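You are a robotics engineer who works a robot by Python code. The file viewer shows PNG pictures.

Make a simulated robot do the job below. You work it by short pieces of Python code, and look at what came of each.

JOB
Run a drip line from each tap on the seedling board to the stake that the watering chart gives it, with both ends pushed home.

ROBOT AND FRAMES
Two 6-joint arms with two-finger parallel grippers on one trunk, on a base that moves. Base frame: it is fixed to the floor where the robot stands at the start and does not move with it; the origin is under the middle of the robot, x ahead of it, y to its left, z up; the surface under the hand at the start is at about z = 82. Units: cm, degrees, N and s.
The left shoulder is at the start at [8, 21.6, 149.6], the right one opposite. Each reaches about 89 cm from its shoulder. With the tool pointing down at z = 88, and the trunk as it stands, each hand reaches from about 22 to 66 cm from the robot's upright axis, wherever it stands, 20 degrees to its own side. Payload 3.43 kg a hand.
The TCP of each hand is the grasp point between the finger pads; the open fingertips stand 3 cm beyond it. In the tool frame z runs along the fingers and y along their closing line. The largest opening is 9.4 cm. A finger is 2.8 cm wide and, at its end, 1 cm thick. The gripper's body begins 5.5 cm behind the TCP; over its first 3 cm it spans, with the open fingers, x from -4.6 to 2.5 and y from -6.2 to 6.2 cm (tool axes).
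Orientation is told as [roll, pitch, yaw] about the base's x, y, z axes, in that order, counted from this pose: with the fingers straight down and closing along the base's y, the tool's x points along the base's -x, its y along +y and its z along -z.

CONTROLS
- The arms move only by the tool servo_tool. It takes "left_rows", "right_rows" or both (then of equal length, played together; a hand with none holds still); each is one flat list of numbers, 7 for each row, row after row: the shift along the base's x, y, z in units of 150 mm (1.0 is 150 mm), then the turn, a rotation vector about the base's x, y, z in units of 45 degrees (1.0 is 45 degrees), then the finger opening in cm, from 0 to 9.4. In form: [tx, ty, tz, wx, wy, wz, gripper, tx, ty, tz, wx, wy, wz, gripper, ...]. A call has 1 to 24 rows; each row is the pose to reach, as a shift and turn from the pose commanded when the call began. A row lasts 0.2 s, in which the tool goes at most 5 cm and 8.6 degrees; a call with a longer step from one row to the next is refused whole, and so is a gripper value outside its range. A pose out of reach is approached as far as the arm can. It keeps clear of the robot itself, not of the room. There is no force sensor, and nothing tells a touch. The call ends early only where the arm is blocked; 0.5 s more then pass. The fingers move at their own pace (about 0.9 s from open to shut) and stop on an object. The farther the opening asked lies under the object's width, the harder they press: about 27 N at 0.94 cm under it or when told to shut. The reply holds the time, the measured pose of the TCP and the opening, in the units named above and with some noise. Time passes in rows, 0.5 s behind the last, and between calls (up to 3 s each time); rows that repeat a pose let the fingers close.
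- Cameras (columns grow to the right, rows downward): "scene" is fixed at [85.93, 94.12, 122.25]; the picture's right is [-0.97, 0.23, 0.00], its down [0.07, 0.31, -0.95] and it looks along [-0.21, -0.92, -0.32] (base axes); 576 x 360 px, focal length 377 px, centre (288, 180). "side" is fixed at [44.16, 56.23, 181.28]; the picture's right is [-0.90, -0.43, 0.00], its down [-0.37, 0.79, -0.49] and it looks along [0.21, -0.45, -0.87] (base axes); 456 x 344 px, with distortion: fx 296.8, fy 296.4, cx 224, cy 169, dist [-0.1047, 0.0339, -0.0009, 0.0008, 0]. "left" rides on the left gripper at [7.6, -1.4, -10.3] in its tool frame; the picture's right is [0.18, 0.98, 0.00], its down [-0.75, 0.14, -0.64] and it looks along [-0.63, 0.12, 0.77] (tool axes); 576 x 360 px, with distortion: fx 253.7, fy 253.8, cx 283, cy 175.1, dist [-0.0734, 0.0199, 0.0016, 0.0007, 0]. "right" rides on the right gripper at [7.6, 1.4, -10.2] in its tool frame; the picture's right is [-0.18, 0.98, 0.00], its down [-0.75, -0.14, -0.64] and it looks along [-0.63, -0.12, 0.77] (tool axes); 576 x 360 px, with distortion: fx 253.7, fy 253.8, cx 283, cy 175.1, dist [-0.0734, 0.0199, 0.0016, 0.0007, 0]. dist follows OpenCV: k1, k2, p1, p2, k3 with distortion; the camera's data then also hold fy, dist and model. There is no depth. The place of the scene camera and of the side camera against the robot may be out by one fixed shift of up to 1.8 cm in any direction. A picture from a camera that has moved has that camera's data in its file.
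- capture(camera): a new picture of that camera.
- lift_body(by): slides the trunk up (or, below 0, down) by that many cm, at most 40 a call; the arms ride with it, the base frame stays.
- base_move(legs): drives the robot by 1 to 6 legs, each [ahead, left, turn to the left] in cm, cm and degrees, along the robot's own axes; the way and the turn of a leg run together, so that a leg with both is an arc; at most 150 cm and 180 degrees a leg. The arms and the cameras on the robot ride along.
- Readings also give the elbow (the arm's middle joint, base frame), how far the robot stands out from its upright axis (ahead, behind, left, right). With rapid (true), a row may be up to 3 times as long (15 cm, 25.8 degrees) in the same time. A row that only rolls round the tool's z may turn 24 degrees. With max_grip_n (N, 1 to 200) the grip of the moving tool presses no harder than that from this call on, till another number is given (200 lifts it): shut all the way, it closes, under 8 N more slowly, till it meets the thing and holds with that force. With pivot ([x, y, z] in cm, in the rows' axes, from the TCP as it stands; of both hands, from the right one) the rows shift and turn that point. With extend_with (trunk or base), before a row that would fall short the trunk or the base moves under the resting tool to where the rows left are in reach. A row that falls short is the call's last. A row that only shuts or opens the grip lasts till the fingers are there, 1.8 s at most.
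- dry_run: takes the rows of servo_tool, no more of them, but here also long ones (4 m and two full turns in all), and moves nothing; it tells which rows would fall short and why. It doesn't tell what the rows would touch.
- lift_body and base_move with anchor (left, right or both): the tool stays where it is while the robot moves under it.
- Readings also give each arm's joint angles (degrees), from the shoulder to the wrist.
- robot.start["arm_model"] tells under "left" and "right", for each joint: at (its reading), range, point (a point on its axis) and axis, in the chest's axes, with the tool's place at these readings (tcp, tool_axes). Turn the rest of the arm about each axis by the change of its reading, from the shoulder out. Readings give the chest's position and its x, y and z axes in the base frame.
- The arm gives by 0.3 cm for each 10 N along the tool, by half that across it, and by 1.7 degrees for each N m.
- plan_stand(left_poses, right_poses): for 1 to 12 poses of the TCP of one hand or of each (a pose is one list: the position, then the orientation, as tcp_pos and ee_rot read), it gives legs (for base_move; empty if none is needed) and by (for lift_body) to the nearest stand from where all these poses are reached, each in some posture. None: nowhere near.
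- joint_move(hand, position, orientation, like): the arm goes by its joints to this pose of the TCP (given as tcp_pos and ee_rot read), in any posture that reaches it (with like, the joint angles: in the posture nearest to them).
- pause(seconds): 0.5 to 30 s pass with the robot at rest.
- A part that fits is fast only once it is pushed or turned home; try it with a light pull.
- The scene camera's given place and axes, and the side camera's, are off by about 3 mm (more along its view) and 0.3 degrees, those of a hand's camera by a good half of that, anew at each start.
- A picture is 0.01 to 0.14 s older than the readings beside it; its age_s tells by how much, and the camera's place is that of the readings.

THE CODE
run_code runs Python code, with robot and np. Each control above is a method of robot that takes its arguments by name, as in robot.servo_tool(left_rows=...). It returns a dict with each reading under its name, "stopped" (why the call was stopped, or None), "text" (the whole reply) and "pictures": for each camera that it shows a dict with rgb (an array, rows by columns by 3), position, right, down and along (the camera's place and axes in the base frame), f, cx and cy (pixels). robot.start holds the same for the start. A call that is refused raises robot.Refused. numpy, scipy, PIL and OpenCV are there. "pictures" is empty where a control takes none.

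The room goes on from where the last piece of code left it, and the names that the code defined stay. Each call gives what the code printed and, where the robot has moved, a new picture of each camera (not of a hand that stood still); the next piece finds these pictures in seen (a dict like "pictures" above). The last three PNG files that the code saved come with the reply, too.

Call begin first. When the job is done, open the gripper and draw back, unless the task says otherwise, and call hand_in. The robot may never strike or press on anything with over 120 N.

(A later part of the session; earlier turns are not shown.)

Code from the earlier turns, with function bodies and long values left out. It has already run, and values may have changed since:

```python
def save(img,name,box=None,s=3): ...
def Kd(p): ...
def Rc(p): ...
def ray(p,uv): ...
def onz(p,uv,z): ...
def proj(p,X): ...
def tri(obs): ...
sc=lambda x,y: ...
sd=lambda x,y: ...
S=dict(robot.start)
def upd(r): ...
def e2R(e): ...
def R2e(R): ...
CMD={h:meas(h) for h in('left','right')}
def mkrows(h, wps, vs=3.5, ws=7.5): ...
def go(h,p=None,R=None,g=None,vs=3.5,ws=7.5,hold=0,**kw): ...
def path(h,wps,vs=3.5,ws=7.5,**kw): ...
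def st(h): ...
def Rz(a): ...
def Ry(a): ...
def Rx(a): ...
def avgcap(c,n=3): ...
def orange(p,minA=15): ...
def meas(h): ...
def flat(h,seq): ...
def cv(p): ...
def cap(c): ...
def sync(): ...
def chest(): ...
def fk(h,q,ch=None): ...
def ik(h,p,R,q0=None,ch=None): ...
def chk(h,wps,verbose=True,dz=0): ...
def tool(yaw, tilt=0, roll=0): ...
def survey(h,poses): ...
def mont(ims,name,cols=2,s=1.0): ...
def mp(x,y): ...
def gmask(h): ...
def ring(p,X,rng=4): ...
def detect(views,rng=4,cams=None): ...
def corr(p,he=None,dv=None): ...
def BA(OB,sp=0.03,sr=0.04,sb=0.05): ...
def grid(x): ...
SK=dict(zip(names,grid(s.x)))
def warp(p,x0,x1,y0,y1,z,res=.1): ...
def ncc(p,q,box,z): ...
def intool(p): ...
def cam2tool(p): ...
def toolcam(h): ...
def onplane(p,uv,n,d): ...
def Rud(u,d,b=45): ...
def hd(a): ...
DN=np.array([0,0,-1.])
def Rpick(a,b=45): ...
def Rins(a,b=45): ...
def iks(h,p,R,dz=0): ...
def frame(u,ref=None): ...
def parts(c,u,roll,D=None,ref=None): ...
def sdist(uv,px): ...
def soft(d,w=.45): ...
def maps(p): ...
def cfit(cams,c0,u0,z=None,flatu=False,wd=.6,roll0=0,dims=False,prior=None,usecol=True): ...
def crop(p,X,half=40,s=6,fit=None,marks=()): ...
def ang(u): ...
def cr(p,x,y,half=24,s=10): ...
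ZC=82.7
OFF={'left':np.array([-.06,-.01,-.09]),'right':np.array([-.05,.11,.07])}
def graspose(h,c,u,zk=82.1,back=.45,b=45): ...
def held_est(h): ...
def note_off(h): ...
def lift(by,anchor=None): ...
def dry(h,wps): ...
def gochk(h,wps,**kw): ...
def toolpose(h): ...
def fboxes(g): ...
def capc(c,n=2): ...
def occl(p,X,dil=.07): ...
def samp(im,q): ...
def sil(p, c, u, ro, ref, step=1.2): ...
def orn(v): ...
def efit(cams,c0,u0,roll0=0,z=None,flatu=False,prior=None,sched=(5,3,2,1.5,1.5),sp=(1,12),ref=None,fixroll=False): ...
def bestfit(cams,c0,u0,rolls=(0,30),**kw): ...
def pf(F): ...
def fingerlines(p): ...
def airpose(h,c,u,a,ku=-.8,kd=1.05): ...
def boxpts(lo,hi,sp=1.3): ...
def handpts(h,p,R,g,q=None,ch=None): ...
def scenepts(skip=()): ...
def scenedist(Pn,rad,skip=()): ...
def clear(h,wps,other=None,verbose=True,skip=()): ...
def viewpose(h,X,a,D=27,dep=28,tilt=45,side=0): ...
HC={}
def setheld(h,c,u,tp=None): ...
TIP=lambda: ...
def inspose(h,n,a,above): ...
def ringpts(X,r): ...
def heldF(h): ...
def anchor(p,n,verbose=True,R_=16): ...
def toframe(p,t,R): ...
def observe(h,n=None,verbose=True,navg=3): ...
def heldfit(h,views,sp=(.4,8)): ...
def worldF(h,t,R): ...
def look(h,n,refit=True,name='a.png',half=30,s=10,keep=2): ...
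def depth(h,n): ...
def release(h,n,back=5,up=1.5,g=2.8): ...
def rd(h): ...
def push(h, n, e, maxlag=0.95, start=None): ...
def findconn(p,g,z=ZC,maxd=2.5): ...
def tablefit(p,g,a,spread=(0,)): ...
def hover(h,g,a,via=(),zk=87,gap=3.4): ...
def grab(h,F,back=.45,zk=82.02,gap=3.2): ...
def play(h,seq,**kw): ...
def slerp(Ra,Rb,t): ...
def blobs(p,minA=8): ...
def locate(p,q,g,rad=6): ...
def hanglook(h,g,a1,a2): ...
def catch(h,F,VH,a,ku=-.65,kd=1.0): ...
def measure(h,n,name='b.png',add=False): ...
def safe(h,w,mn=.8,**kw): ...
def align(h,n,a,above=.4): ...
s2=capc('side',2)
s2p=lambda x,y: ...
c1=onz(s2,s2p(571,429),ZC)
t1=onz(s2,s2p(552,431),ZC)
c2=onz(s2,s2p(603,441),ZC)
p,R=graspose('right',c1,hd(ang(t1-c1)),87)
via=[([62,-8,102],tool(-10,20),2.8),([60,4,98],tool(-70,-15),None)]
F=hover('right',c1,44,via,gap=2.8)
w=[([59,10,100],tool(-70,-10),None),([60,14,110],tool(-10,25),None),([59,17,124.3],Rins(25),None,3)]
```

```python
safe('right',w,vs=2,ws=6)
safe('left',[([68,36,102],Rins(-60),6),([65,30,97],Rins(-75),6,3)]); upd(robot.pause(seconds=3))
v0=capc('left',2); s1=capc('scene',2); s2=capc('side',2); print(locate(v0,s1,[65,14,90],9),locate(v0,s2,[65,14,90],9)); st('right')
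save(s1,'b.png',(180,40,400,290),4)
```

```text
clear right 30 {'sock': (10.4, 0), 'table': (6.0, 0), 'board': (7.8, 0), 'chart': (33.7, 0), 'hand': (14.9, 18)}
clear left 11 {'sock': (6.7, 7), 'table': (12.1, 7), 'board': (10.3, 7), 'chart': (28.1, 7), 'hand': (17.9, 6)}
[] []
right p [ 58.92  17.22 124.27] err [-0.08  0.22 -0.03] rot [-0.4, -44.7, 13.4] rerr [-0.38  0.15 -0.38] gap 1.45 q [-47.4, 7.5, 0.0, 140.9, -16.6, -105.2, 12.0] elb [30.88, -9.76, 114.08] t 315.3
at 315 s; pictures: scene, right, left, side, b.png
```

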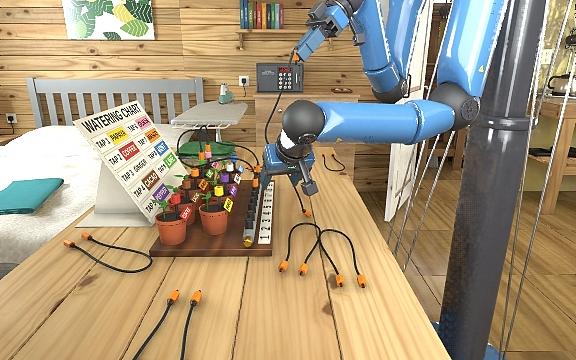

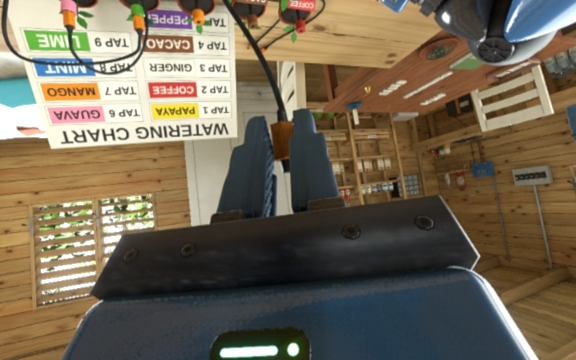

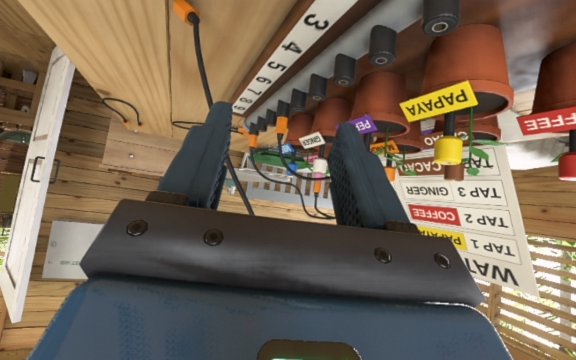

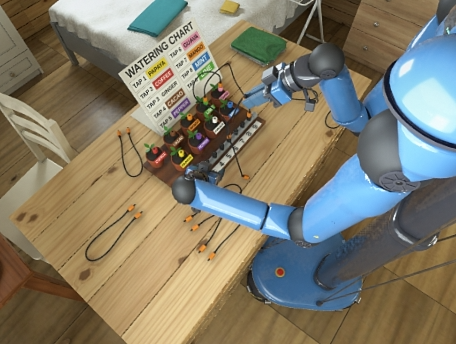

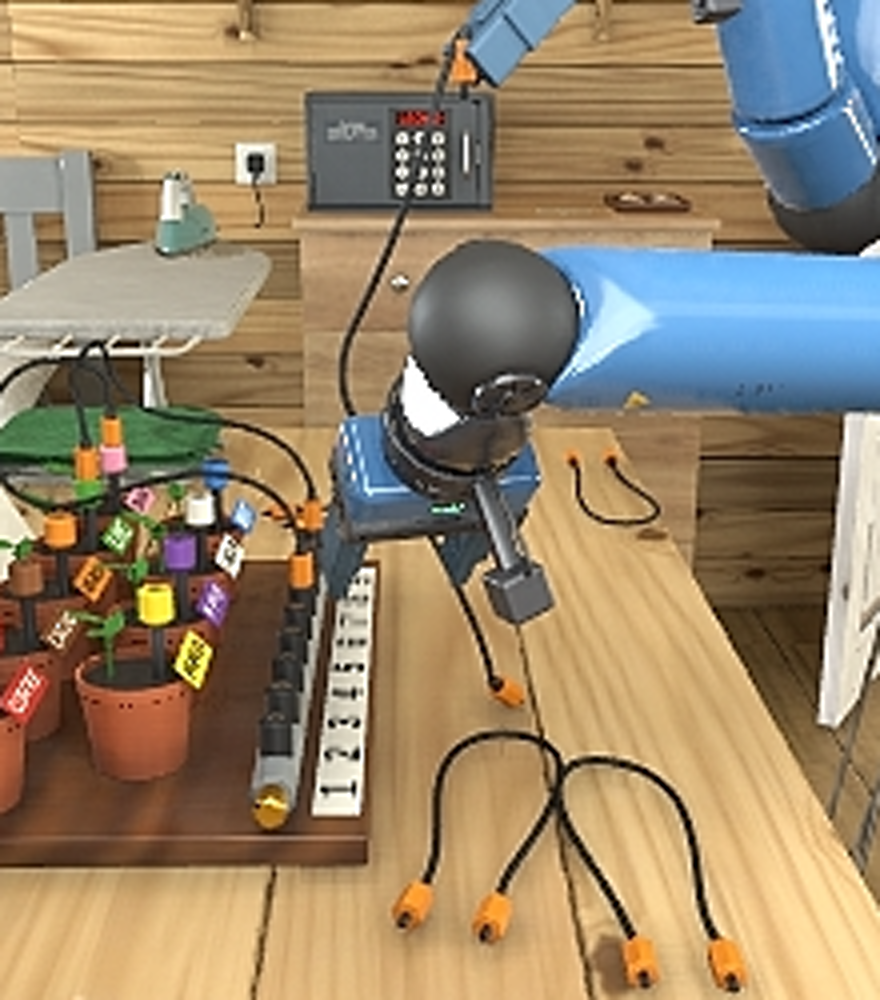

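```python
t,R=toolpose('right'); A=t+R@HC['right'][0]
vr=capc('right',2)
mont([crop(s1,A,20,12),crop(s2,A,20,12),cr(vr,283,145,40,6)[::-1,::-1],cr(v0,188,20,30,8)[::-1,::-1],cr(s1,307,212,15,16),cr(s2,246,178,15,16)],'a.png',3)
```

```text
at 315 s; pictures: a.png
```

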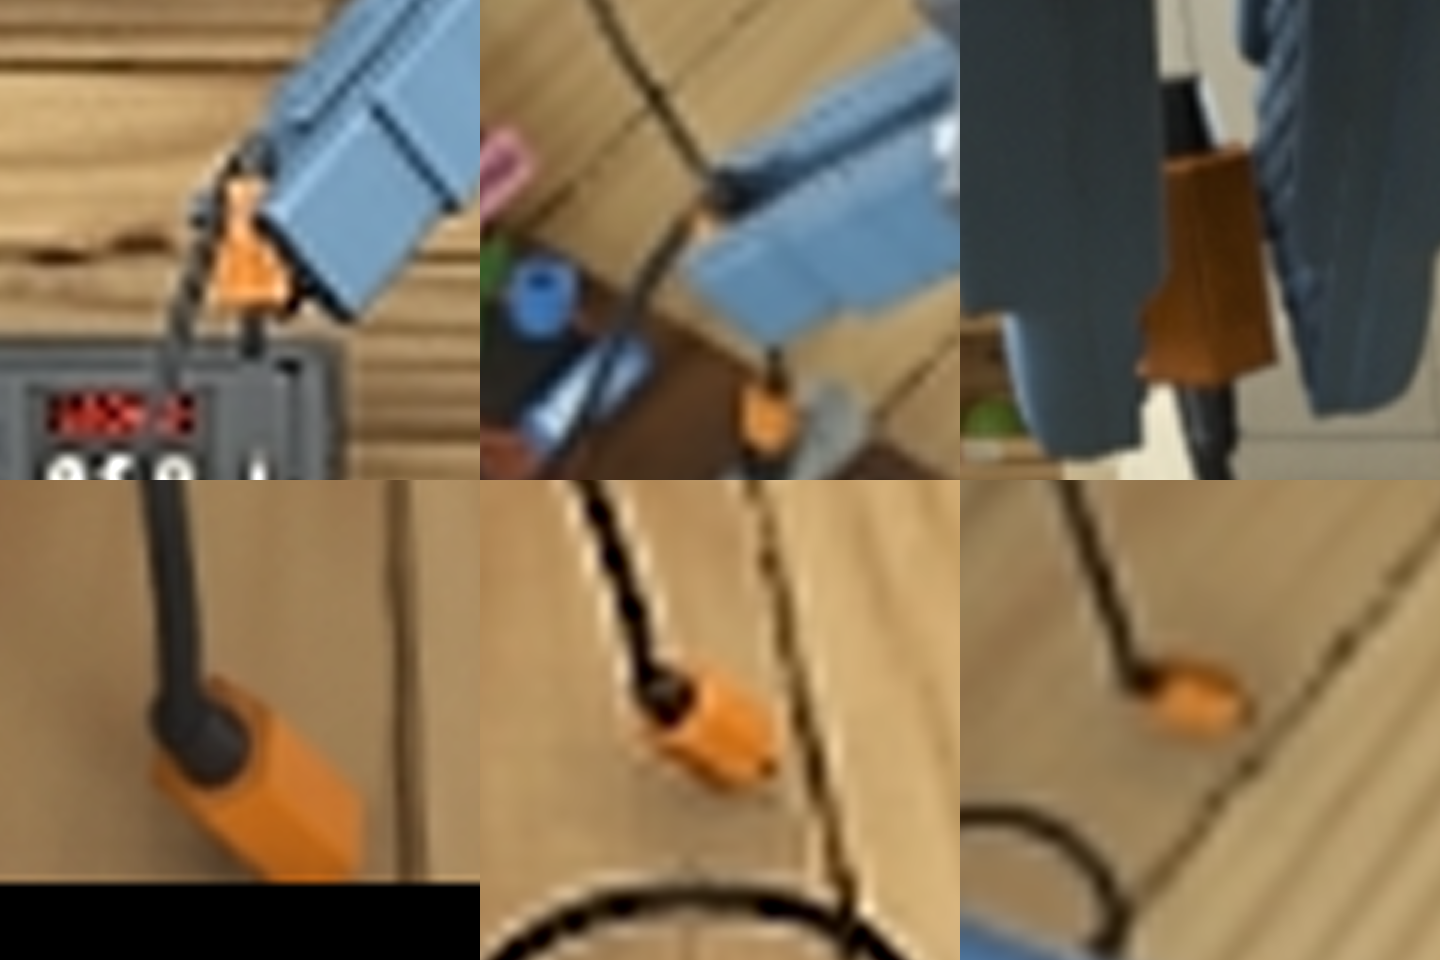

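```python
for p,a,t in[([62,17,131],25,60),([63,15,132],25,62),([62,18,132],30,65),([64,16,133],25,65)]: print(p,a,t,iks('right',p,tool(a,t))[:1])
```

```text
[62, 17, 131] 25 60 [([-45.0, 10.0, 0.0, 144.0, -17.0, -95.0, 9.0], 3)]
[63, 15, 132] 25 62 [([-40.0, 10.0, 0.0, 146.0, -14.0, -94.0, 6.0], 1)]
[62, 18, 132] 30 65 [([-44.0, 8.0, 0.0, 145.0, -12.0, -89.0, 6.0], 2)]
[64, 16, 133] 25 65 [([-41.0, 11.0, 0.0, 144.0, -14.0, -91.0, 7.0], 3)]
at 315 s; pictures: none, as the robot has not moved
```

```python
safe('right',[([62.5,17.5,132],tool(25,62),None,3)],vs=1.2,ws=4); upd(robot.pause(seconds=4))
v0=capc('left',2); s1=capc('scene',2); s2=capc('side',2); print(locate(v0,s1,[63,14,90],9),locate(v0,s2,[63,14,90],9))
```

```text
clear right 7 {'sock': (33.5, 0), 'table': (26.5, 3), 'board': (38.2, 3), 'chart': (50.2, 0), 'hand': (18.2, 0)}
[(np.float64(0.94), array([71.83, 12.75, 90.04]), array([5.2, 4.2]))] []
at 322 s; pictures: scene, right, side
```

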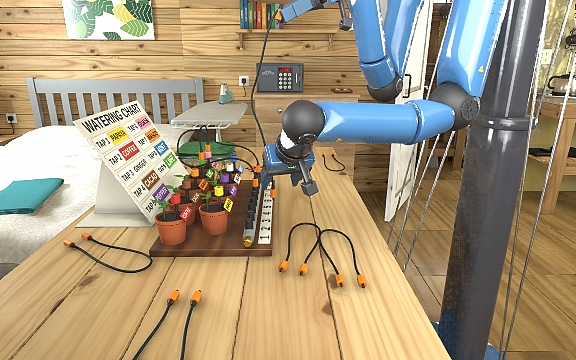

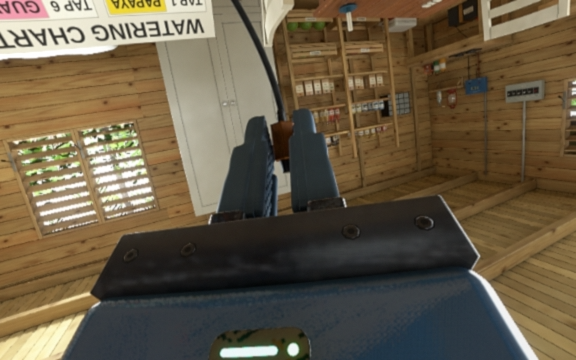

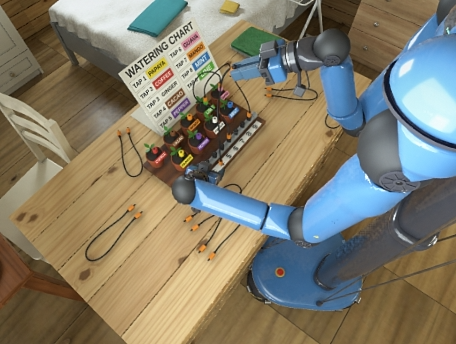

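```python
save(v0,'a.png',(130,0,430,220),4); print(blobs(v0)); print([b for b in blobs(s1) if 240<b[0][0]<320])
X,res=tri([(s1,(273.3,193)),(s2,(229,149))]); print(X,res)
```

```text
[(array([305.02,   5.71]), np.int32(56)), (array([493.  ,  11.67]), np.int32(18)), (array([291.03,  23.55]), np.int32(31)), (array([566.68,  27.02]), np.int32(184)), (array([475.94,  63.35]), np.int32(3234)), (array([282.96,  33.71]), np.int32(28)), (array([466.43,  34.04]), np.int32(23)), (array([271.91,  47.48]), np.int32(23)), (array([266.,  56.]), np.int32(9)), (array([569.63,  83.6 ]), np.int32(484)), (array([245.05,  83.1 ]), np.int32(165)), (array([277.66,  94.94]), np.int32(518)), (array([378.46, 104.67]), np.int32(766)), (array([104.96,  92.57]), np.int32(23)), (array([322.12, 123.45]), np.int32(233)), (array([286.8 , 129.52]), np.int32(326)), (array([489.58, 125.28]), np.int32(193)), (array([126.21, 123.14]), np.int32(29)), (array([140.52, 125.96]), np.int32(23)), (array([248.57, 137.12]), np.int32(211)), (array([458.95, 129.36]), np.int32(22)), (array([410.47, 135.97]), np.int32(30)), (array([434.5, 134. ]), np.int32(12)), (array([439., 133.]), np.int32(9)), (array([419.29, 141.21]), np.int32(63)), (array([392.25, 146.33]), np.int32(124)), (array([376.26, 145.88]), np.int32(98)), (array([418.5, 160. ]), np.int32(24)), (array([427.68, 159.26]), np.int32(31)), (array([409., 161.]), np.int32(15)), (array([435., 165.]), np.int32(9)), (array([451.46, 171.27]), np.int32(98)), (array([460.73, 171.08]), np.int32(52)), (array([389.81, 172.65]), np.int32(124)), (array([441.93, 169.66]), np.int32(29)), (array([424.5, 172. ]), np.int32(12)), (array([432., 172.]), np.int32(15)), (array([526.61, 175.57]), np.int32(23)), (array([543.42, 179.91]), np.int32(138)), (array([316.54, 186.88]), np.int32(69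)), (array([548.5, 185.5]), np.int32(24)), (array([550.37, 219.28]), np.int32(901)), (array([  2.4 , 317.36]), np.int32(75)), (array([ 10.9 , 346.21]), np.int32(105))]
[(array([261.87,   5.83]), np.int32(23)), (array([261. ,  12.5]), np.int32(18)), (array([277.6,  15.6]), np.int32(15)), (array([262.6,  26.4]), np.int32(15)), (array([256.92, 168.62]), np.int32(39)), (array([254.14, 182.6 ]), np.int32(57)), (array([243.42, 182.58]), np.int32(31)), (array([273.  , 192.87]), np.int32(61)), (array([246.29, 243.69]), np.int32(42)), (array([264. , 246.5]), np.int32(60)), (array([258.09, 252.48]), np.int32(92)), (array([283.31, 265.23]), np.int32(90)), (array([303.02, 268.59]), np.int32(96))]
[67.45 14.84 87.88] [array([-3. , -1.4]), array([1.5, 1.8])]
at 322 s; pictures: a.png
```

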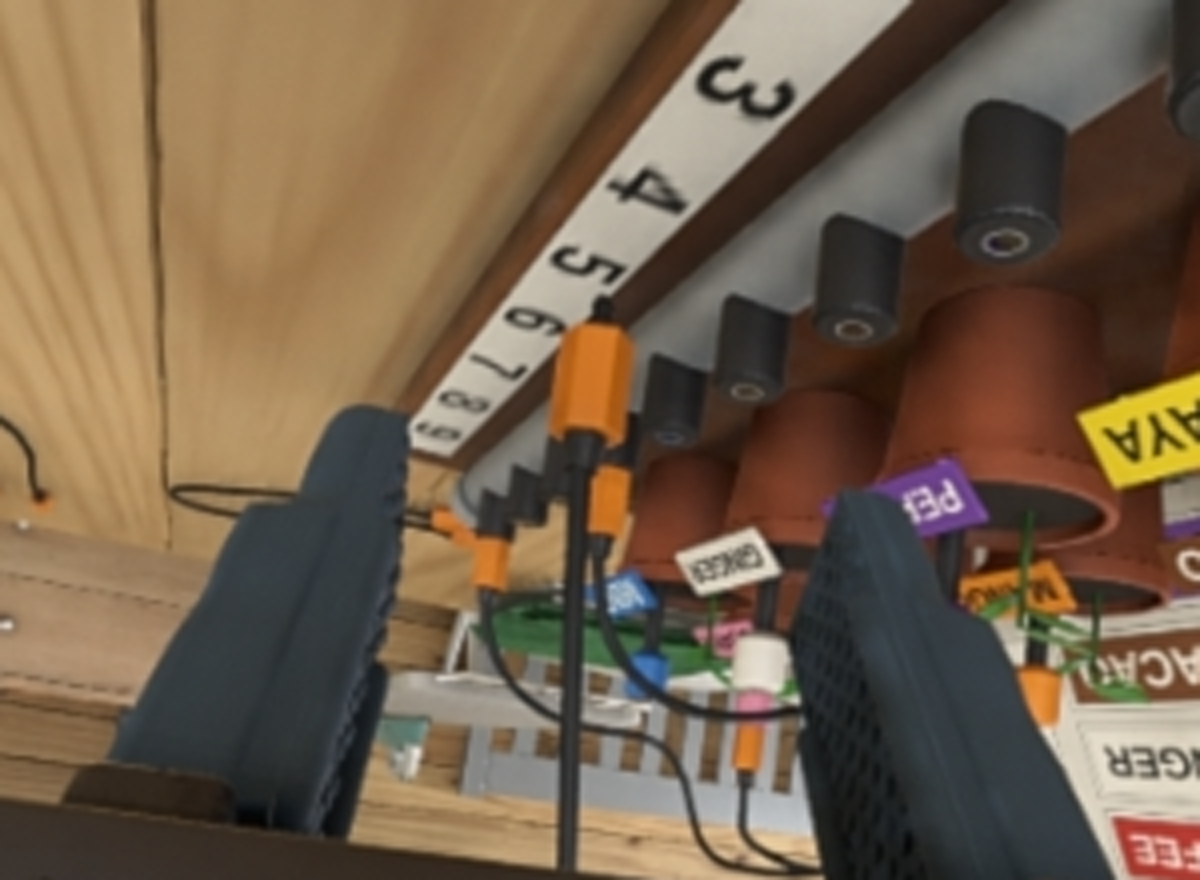

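```python
def sizefit(p,uv,rng=(14,30)):
    o,v=ray(p,uv); Fs=[efit([p],o+D*v,DN,roll0=r,sp=(2,4),sched=(4,2,1.5)) for D in np.arange(rng[0],rng[1],2.5) for r in (0,30)]
    return min(Fs,key=lambda F:(F['rms']+.1)/(sum(F['n'])+1))
F0=sizefit(v0,(277.7,94.9)); pf(F0); B=F0['c']
print([ (b,tri([(v0,(277.7,94.9)),(s2,b[0])])) for b in blobs(s2,4) if np.linalg.norm(b[0]-proj(s2,B))<8])
safe('left',[(B-8.5*hd(-50)+[0,0,4]-OFF['left'],Rins(-50),5.5,3)],vs=2); v1=capc('left',2)
uv=min(blobs(v1,100),key=lambda b:np.linalg.norm(b[0]-proj(v1,B)))[0]; X,res=tri([(v0,(277.7,94.9)),(v1,uv)]); print(X,res)
F=bestfit([v0,v1],X,DN,sp=(.5,5)); pf(F); VH=[v0,v1]
mont([crop(v,F['c'],40,6,F)[::-1,::-1] for v in VH],'a.png',2)
```

```text
c [66.79 22.15 90.47] u [-0.02 -0.   -1.  ] az -175.0 roll 12 rms 0.34 n [92] sd [0.04 0.11 0.05 0.59 1.41 3.83]
[((array([220., 162.]), np.int32(9)), (array([66.7 , 22.36, 90.41]), [array([-0.2, -0.1]), array([-0., -0.])]))]
clear left 7 {'sock': (6.7, 0), 'table': (9.4, 3), 'board': (7.7, 3), 'chart': (28.8, 0), 'hand': (19.3, 0)}
[66.64 22.51 90.6 ] [array([-0.5,  1.3]), array([ 0.6, -1.2])]
c [66.72 22.35 90.57] u [-0.03  0.01 -1.  ] az 153.9 roll 10 rms 0.44 n [91, 102] sd [0.01 0.01 0.01 0.52 0.69 1.  ]
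at 323 s; pictures: scene, left, side, a.png
```

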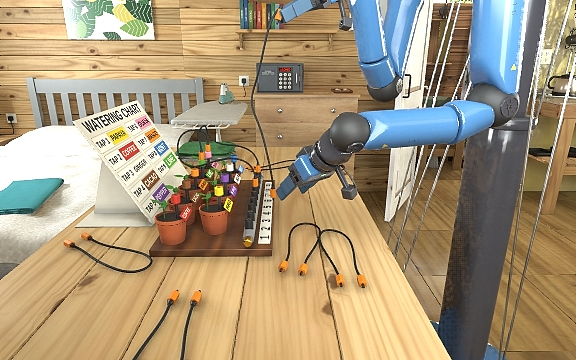

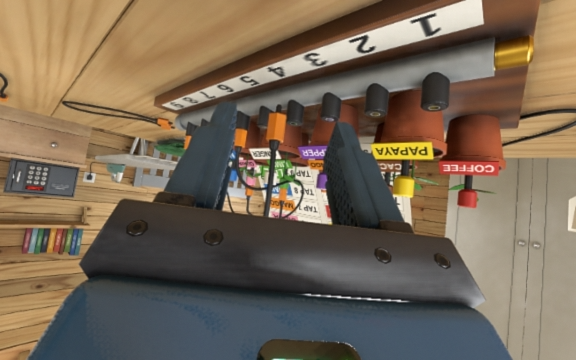

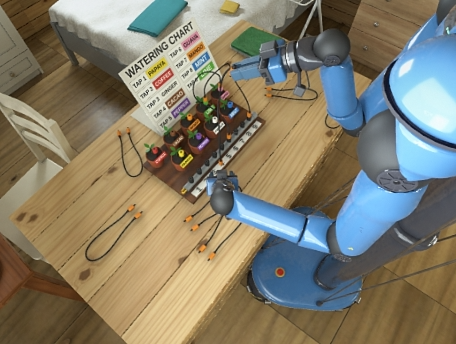

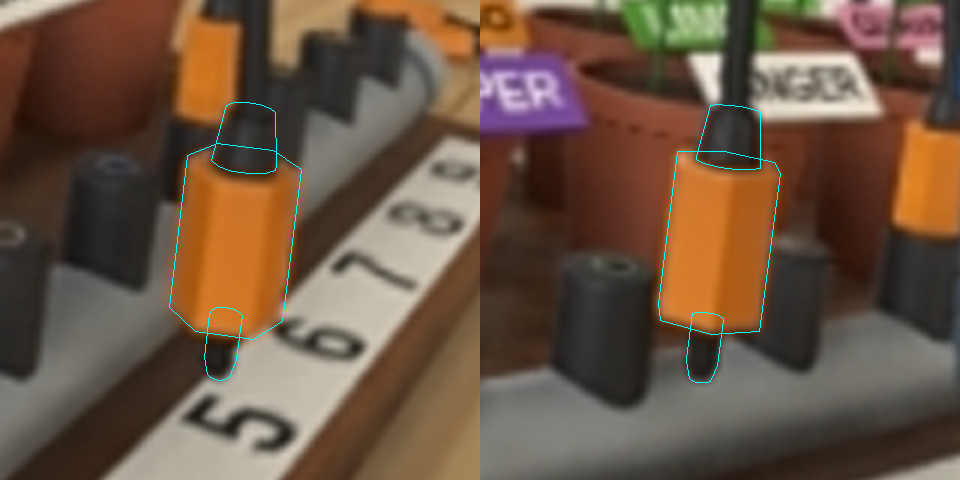

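```python
catch('left',F,VH,-55)
def hoverpose(h,n,a,off):
    p,R=inspose(h,n,a,off[2]); return p+[off[0],off[1],0],R
pr,Rr=hoverpose('right','T8',58,[-4.5,0,1.5]); pl,Rl=viewpose('left',SK['T8']+[-2,0,1],-68,28)
safe('left',[(CMD['left'][0]+[-1,2,5],None,None)],vs=2)
safe('right',[([62,8,120],tool(30,50),None),([64,0,104],Rins(50),None),(pr,Rr,None,3)],vs=2.5)
safe('left',[(pl,Rl,None,3)],vs=2)
F=measure('right','T8')
```

```text
clear left 8 {'sock': (3.2, 4), 'table': (7.3, 4), 'board': (5.5, 4), 'chart': (25.8, 4), 'hand': (19.4, 4)}
c [66.77 22.22 90.47] u [-0.05  0.04 -1.  ] az 142.9 roll 12 rms 0.57 n [93, 101, 141, 10] sd [0.01 0.02 0.01 0.47 0.58 0.85]
gap 1.39 (array([-0.23, -0.  ,  2.75]), array([0.71, 0.  , 0.71]))
clear left 3 {'sock': (5.1, 0), 'table': (8.9, 0), 'board': (7.1, 0), 'chart': (27.4, 0), 'hand': (19.4, 0)}
clear right 23 {'sock': (3.5, 19), 'table': (8.1, 19), 'board': (6.3, 19), 'chart': (26.6, 19), 'hand': (17.0, 8)}
clear left 9 {'sock': (7.5, 5), 'table': (12.8, 0), 'board': (11.0, 0), 'chart': (29.5, 0), 'hand': (9.5, 5)}
anchor right [0.02 0.   0.06] [('T8', np.float64(0.81), [-0.0, 0.1])]
anchor left [-0.04 -0.02 -0.09] [('T7', np.float64(0.73), [0.1, 0.1]), ('white', np.float64(0.96), [-0.1, -0.2])]
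held right c [-0.6  -0.06  3.08] beta 48.0 uy -0.1 tip [ 0.9  -0.06  4.43] roll 3 rms 0.48 [62, 58] [0.01 0.01 0.01 0.3  0.64 1.99]
at 336 s; pictures: scene, right, left, side, a.png, b.png
```

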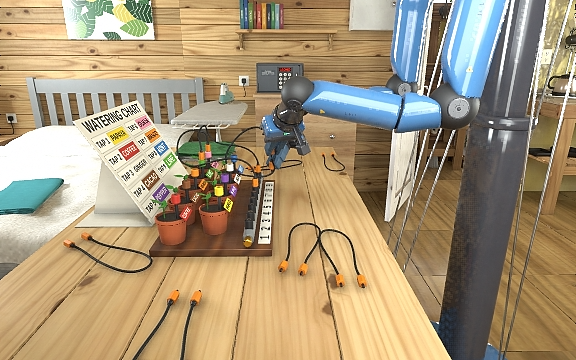

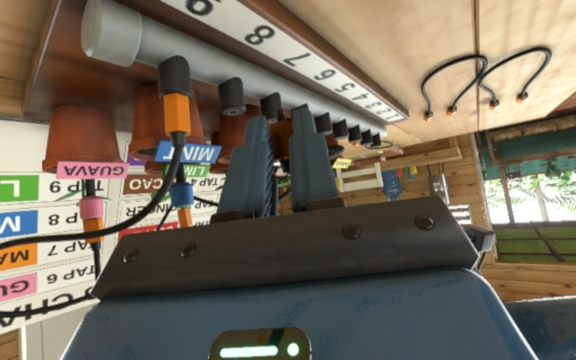

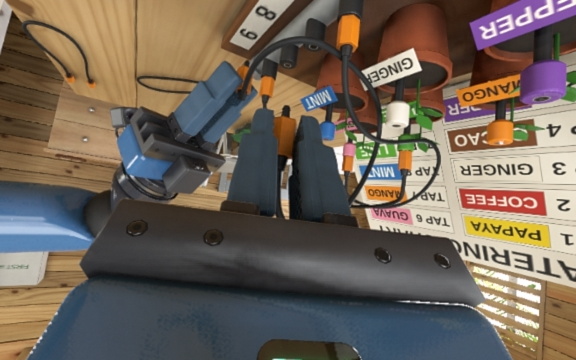

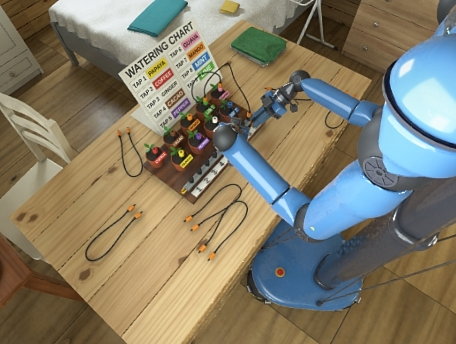

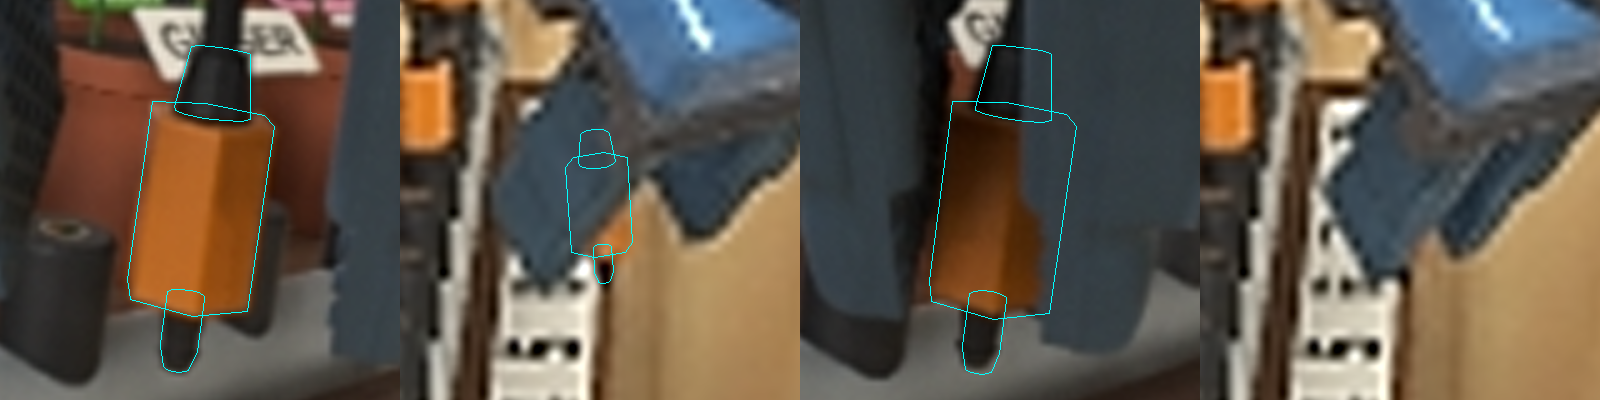

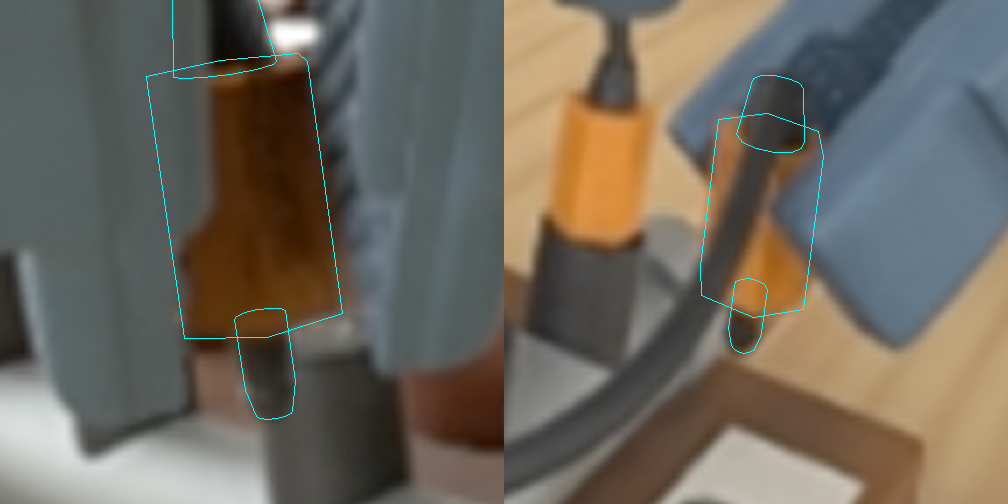

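```python
pr,Rr=hoverpose('right','T8',15,[-3,0,1.5]); safe('right',[(pr,Rr,None)],vs=2)
e,W,ab=align('right','T8',15)
```

```text
clear right 7 {'sock': (3.4, 6), 'table': (8.2, 1), 'board': (6.4, 1), 'chart': (26.2, 3), 'hand': (4.2, 6)}
clear right 6 {'sock': (1.6, 2), 'table': (7.2, 2), 'board': (5.4, 2), 'chart': (23.1, 2), 'hand': (3.3, 2)}
held right c [-0.55 -0.04  3.06] beta 47.2 uy -0.0 tip [ 0.92 -0.04  4.42] roll -39 rms 0.49 [56, 38, 54] [0.01 0.01 0.01 0.32 0.47 2.72]
tip-socket [-0.02  0.07  0.43] axis [0.9 0.1] tool-cmd [-0.    0.07  0.04] anch 1 3
at 340 s; pictures: scene, right, side, a.png
```

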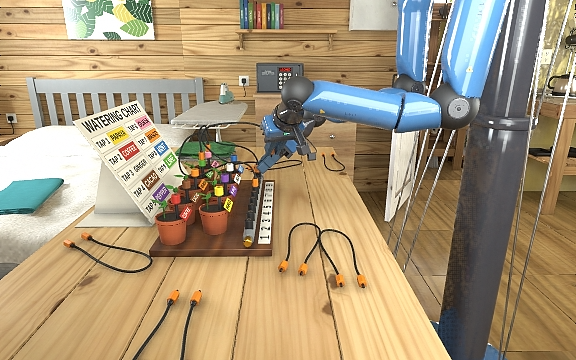

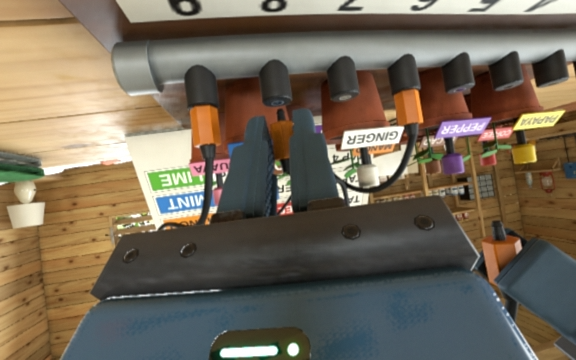

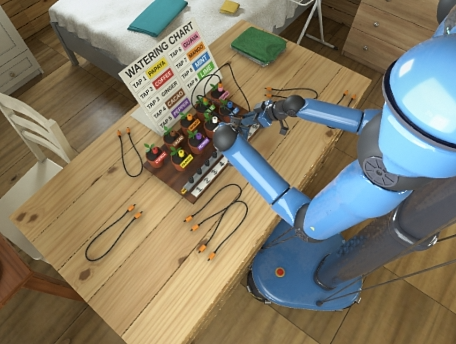

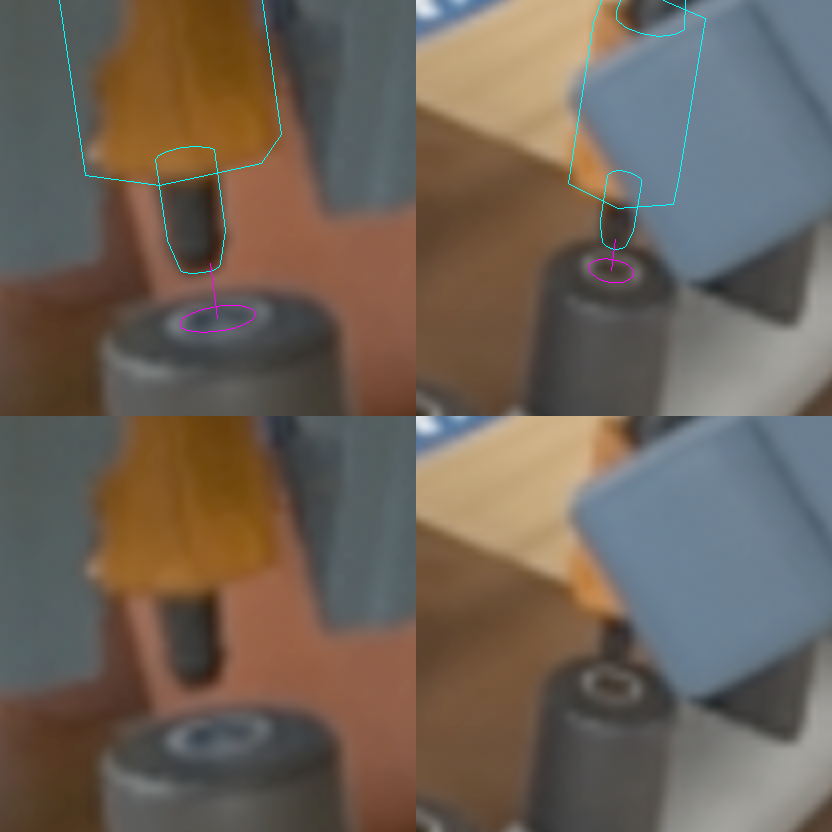

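```python
ok=push('right','T8',e+[0,.02,0]); print(ok)
```

```text
cmd depth 0.55 real 0.34 lag [-0.05 -0.04  0.21] gap 1.45
cmd depth 1.15 real 0.60 lag [-0.06  0.03  0.55] gap 1.45
cmd depth 1.45 real 0.94 lag [-0.03  0.03  0.51] gap 1.45
cmd depth 1.60 real 0.94 lag [-0.03 -0.03  0.66] gap 1.45
cmd depth 0.67 real 0.99 lag [ 0.09 -0.02 -0.31] gap 1.45
cmd depth 0.94 real 0.99 lag [ 0.06 -0.03 -0.05] gap 1.45
True
at 346 s; pictures: scene, right, side, b.png
```

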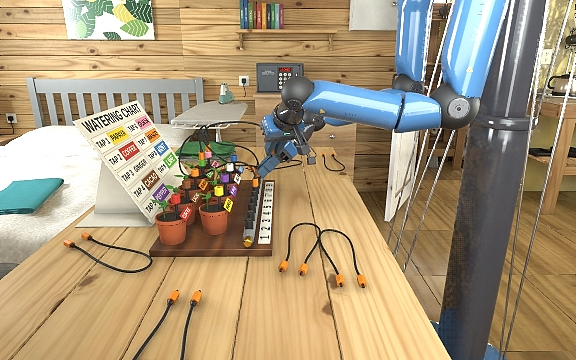

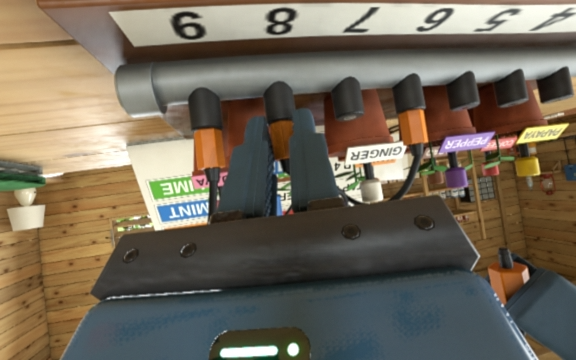

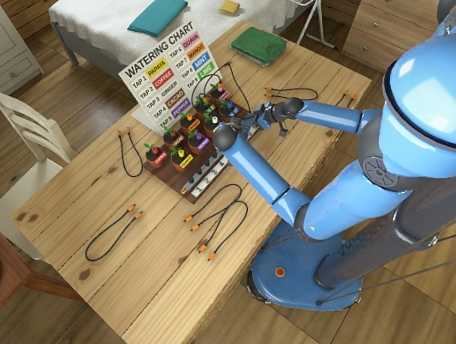

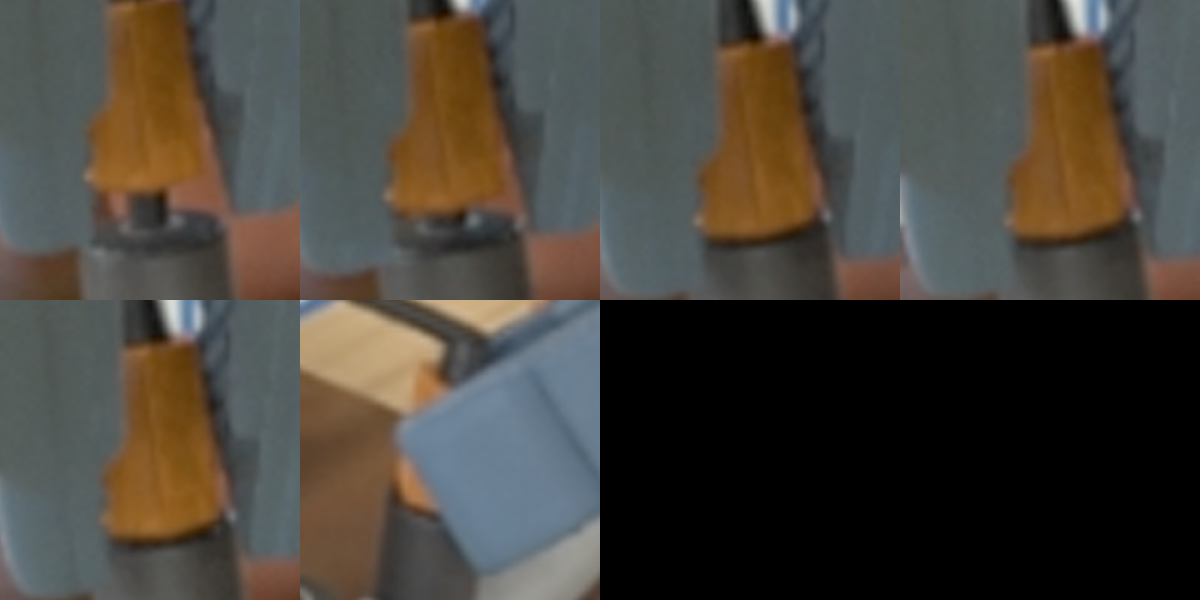

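```python
release('right','T8',4.5,1.5)
pv,Rv=viewpose('right',SK['blue']+[0,0,1],52,27,28)
pl,Rl=inspose('left','blue',-70,1.5)
safe('right',[([65,-6,96],Rins(45),1.5),([66,-13,103],Rins(52),1.5),(pv,Rv,None,2)],vs=2.5)
safe('left',[(CMD['left'][0]+[1,0,3],None,None),(pl+[0,1,3],Rl,None),(pl,Rl,None,3)],vs=2)
F=measure('left','blue')
```

```text
clear right 15 {'sock': (3.2, 0), 'table': (8.1, 0), 'board': (6.3, 0), 'chart': (27.3, 0), 'hand': (7.3, 0)}
clear left 13 {'sock': (2.4, 9), 'table': (14.8, 9), 'board': (13.0, 9), 'chart': (19.9, 9), 'hand': (7.1, 9)}
anchor left [ 0.04  0.06 -0.1 ] [('blue', np.float64(0.91), [0.0, -0.0])]
anchor right [ 0.04 -0.04 -0.01] [('white', np.float64(0.88), [0.0, -0.1]), ('blue', np.float64(0.85), [-0.1, 0.0])]
held left c [-0.28  0.03  2.8 ] beta 44.7 uy -0.2 tip [1.14 0.02 4.23] roll 47 rms 0.45 [55, 47] [0.01 0.01 0.02 0.29 0.73 3.13]
at 355 s; pictures: scene, right, left, side, b.png
```

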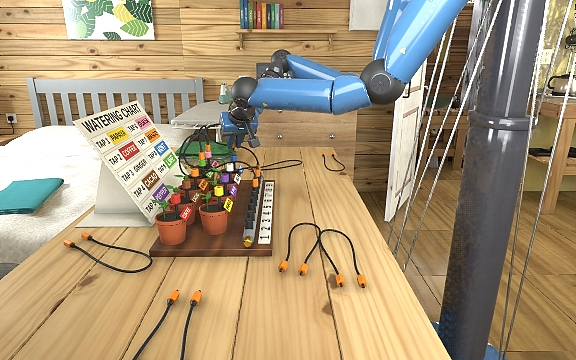

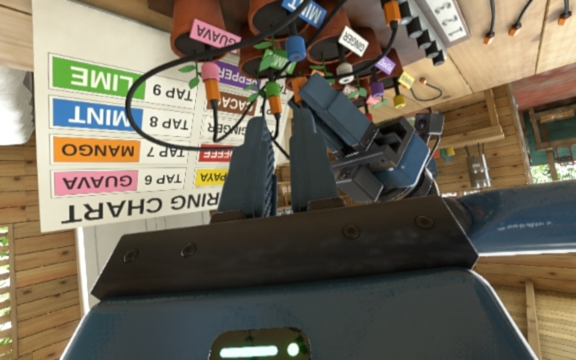

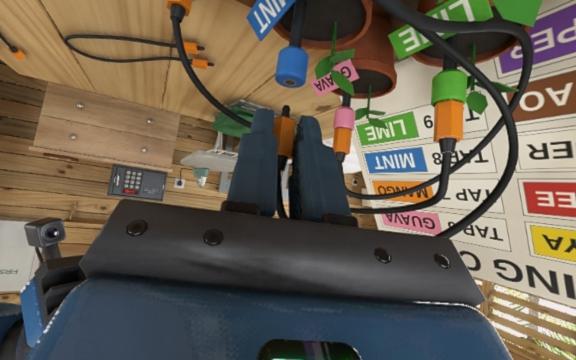

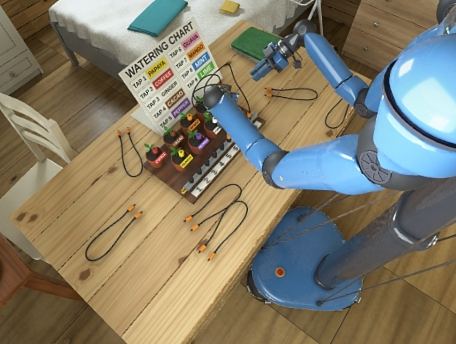

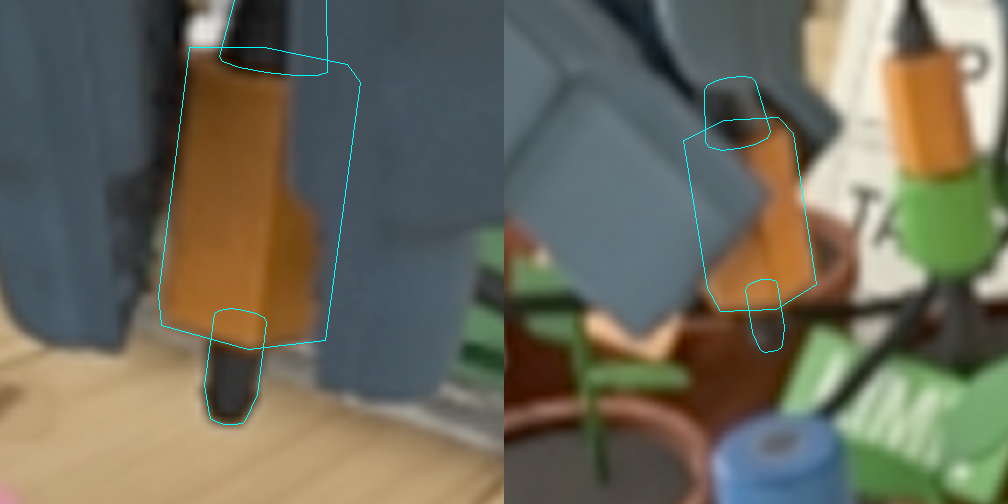

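```python
e,W,ab=align('left','blue',-70)
```

```text
clear left 5 {'sock': (1.5, 1), 'table': (13.7, 1), 'board': (11.9, 1), 'chart': (19.3, 1), 'hand': (7.0, 1)}
held left c [-0.24  0.02  2.75] beta 44.0 uy 0.0 tip [1.15 0.02 4.2 ] roll 44 rms 0.46 [52, 53, 43] [0.01 0.01 0.01 0.28 0.56 2.5 ]
tip-socket [ 0.07 -0.02  0.42] axis [ 0.2 -0.9] tool-cmd [ 0.09 -0.02 -0.01] anch 1 0
at 356 s; pictures: scene, left, side, a.png
```

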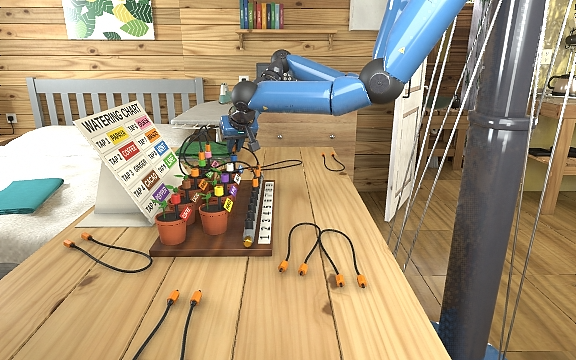

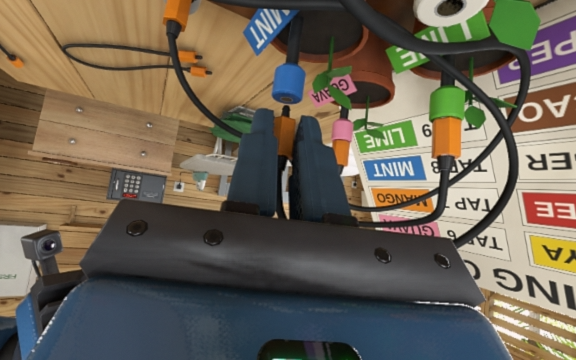

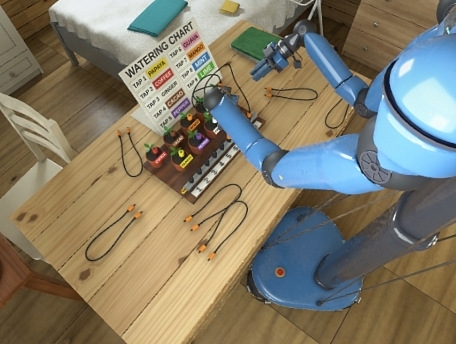

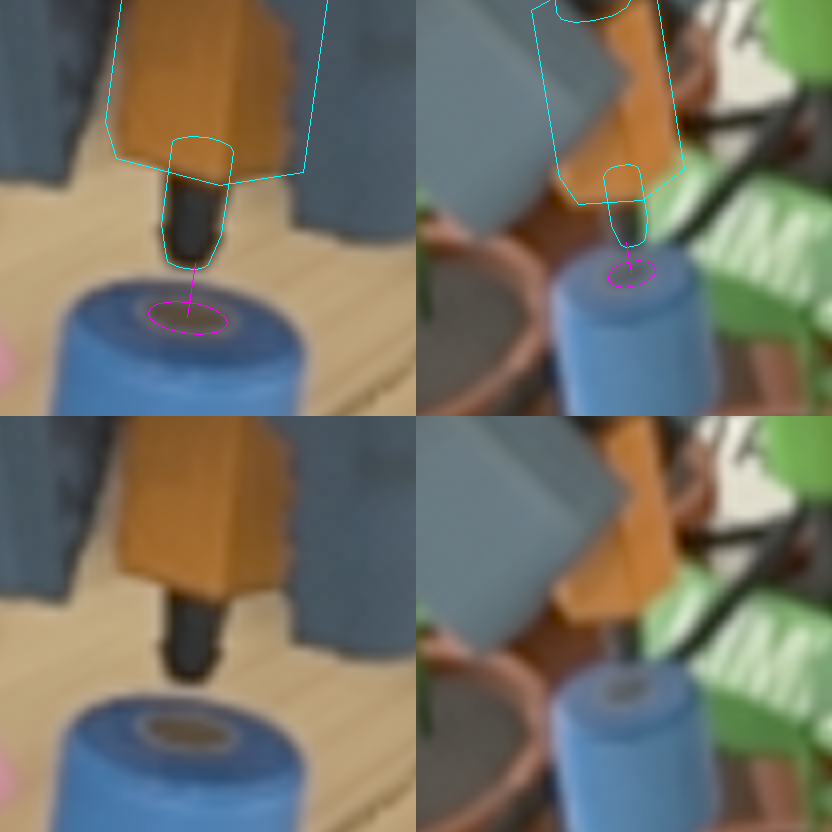

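```python
ok=push('left','blue',e*[.7,.7,1]); print(ok)
```

```text
cmd depth 0.55 real 0.34 lag [-0.01 -0.02  0.21] gap 1.38
cmd depth 1.15 real 0.57 lag [-0.07  0.08  0.58] gap 1.38
cmd depth 1.45 real 0.88 lag [0.06 0.08 0.57] gap 1.38
cmd depth 1.60 real 0.89 lag [-0.01  0.08  0.71] gap 1.38
cmd depth 0.63 real 0.88 lag [ 0.    0.02 -0.25] gap 1.38
cmd depth 0.90 real 0.85 lag [0.05 0.08 0.05] gap 1.38
True
at 362 s; pictures: scene, left, side, b.png
```

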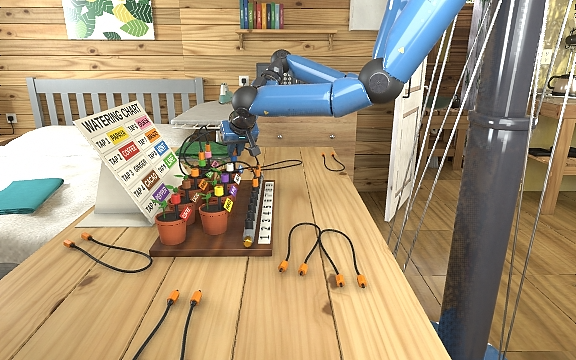

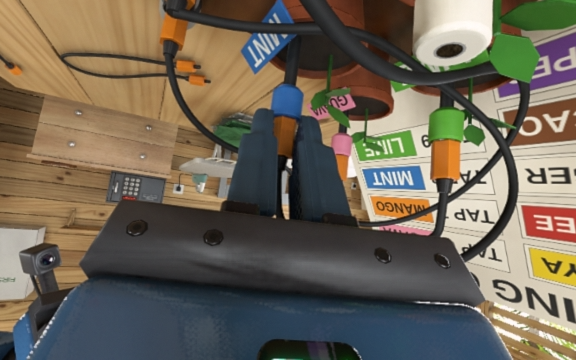

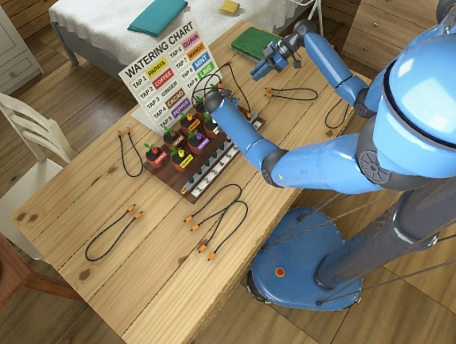

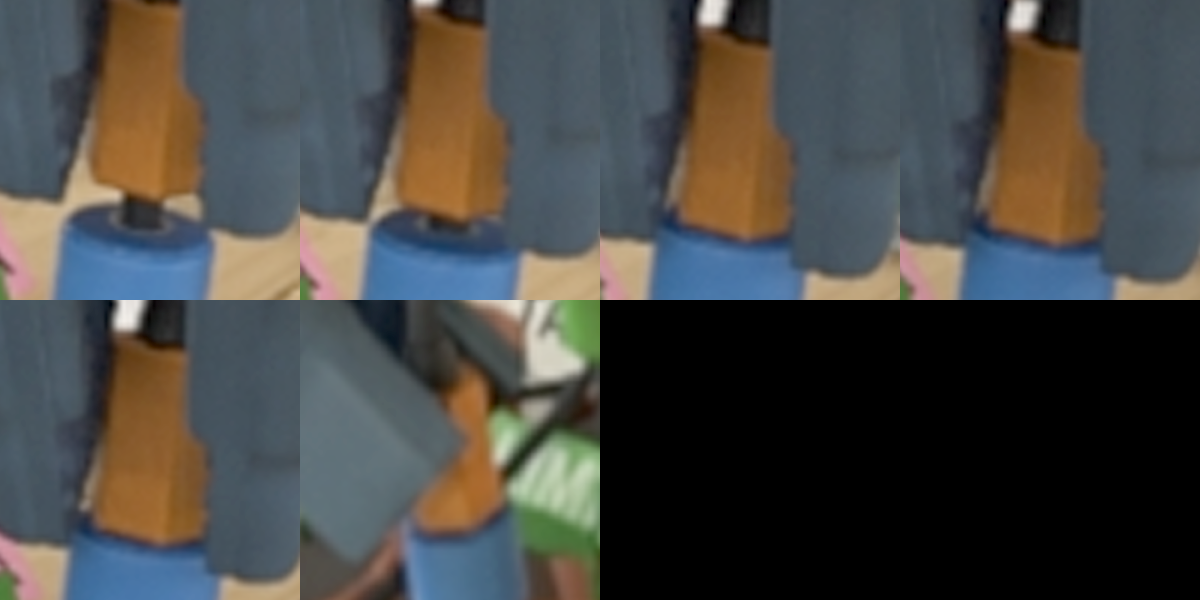

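```python
release('left','blue',3,2.5)
safe('left',[(CMD['left'][0]+[-2.5,7,4],Rins(-65),None),([66,36,102],Rins(-60),6,1)],vs=2.5)
safe('right',[(CMD['right'][0]-6*hd(52)+[0,0,1],None,None),([64,-26,104],tool(20,30),3.4,1)],vs=2.5)
s1=capc('scene',2); s2=capc('side',2)
save(s1,'a.png',(130,90,390,300),4); save(s2,'b.png',(110,60,360,270),4)
for uv in[(323.6,155),(333,155.5)]: print(onz(s1,uv,ZC))
for b in[(1103,371),(1135,388),(1107,358),(1139,375)]: print(onz(s2,sd(*b),ZC))
```

```text
clear left 16 {'sock': (4.1, 0), 'table': (15.9, 0), 'board': (14.1, 0), 'chart': (21.4, 0), 'hand': (11.0, 0)}
clear right 10 {'sock': (12.9, 0), 'table': (18.9, 8), 'board': (19.9, 0), 'chart': (29.1, 0), 'hand': (31.1, 0)}
[ 45.96 -42.74  82.7 ]
[ 42.14 -41.75  82.7 ]
[ 45.77 -46.15  82.7 ]
[ 41.63 -46.02  82.7 ]
[ 46.28 -48.39  82.7 ]
[ 42.09 -48.24  82.7 ]
at 370 s; pictures: scene, right, left, side, a.png, b.png
```

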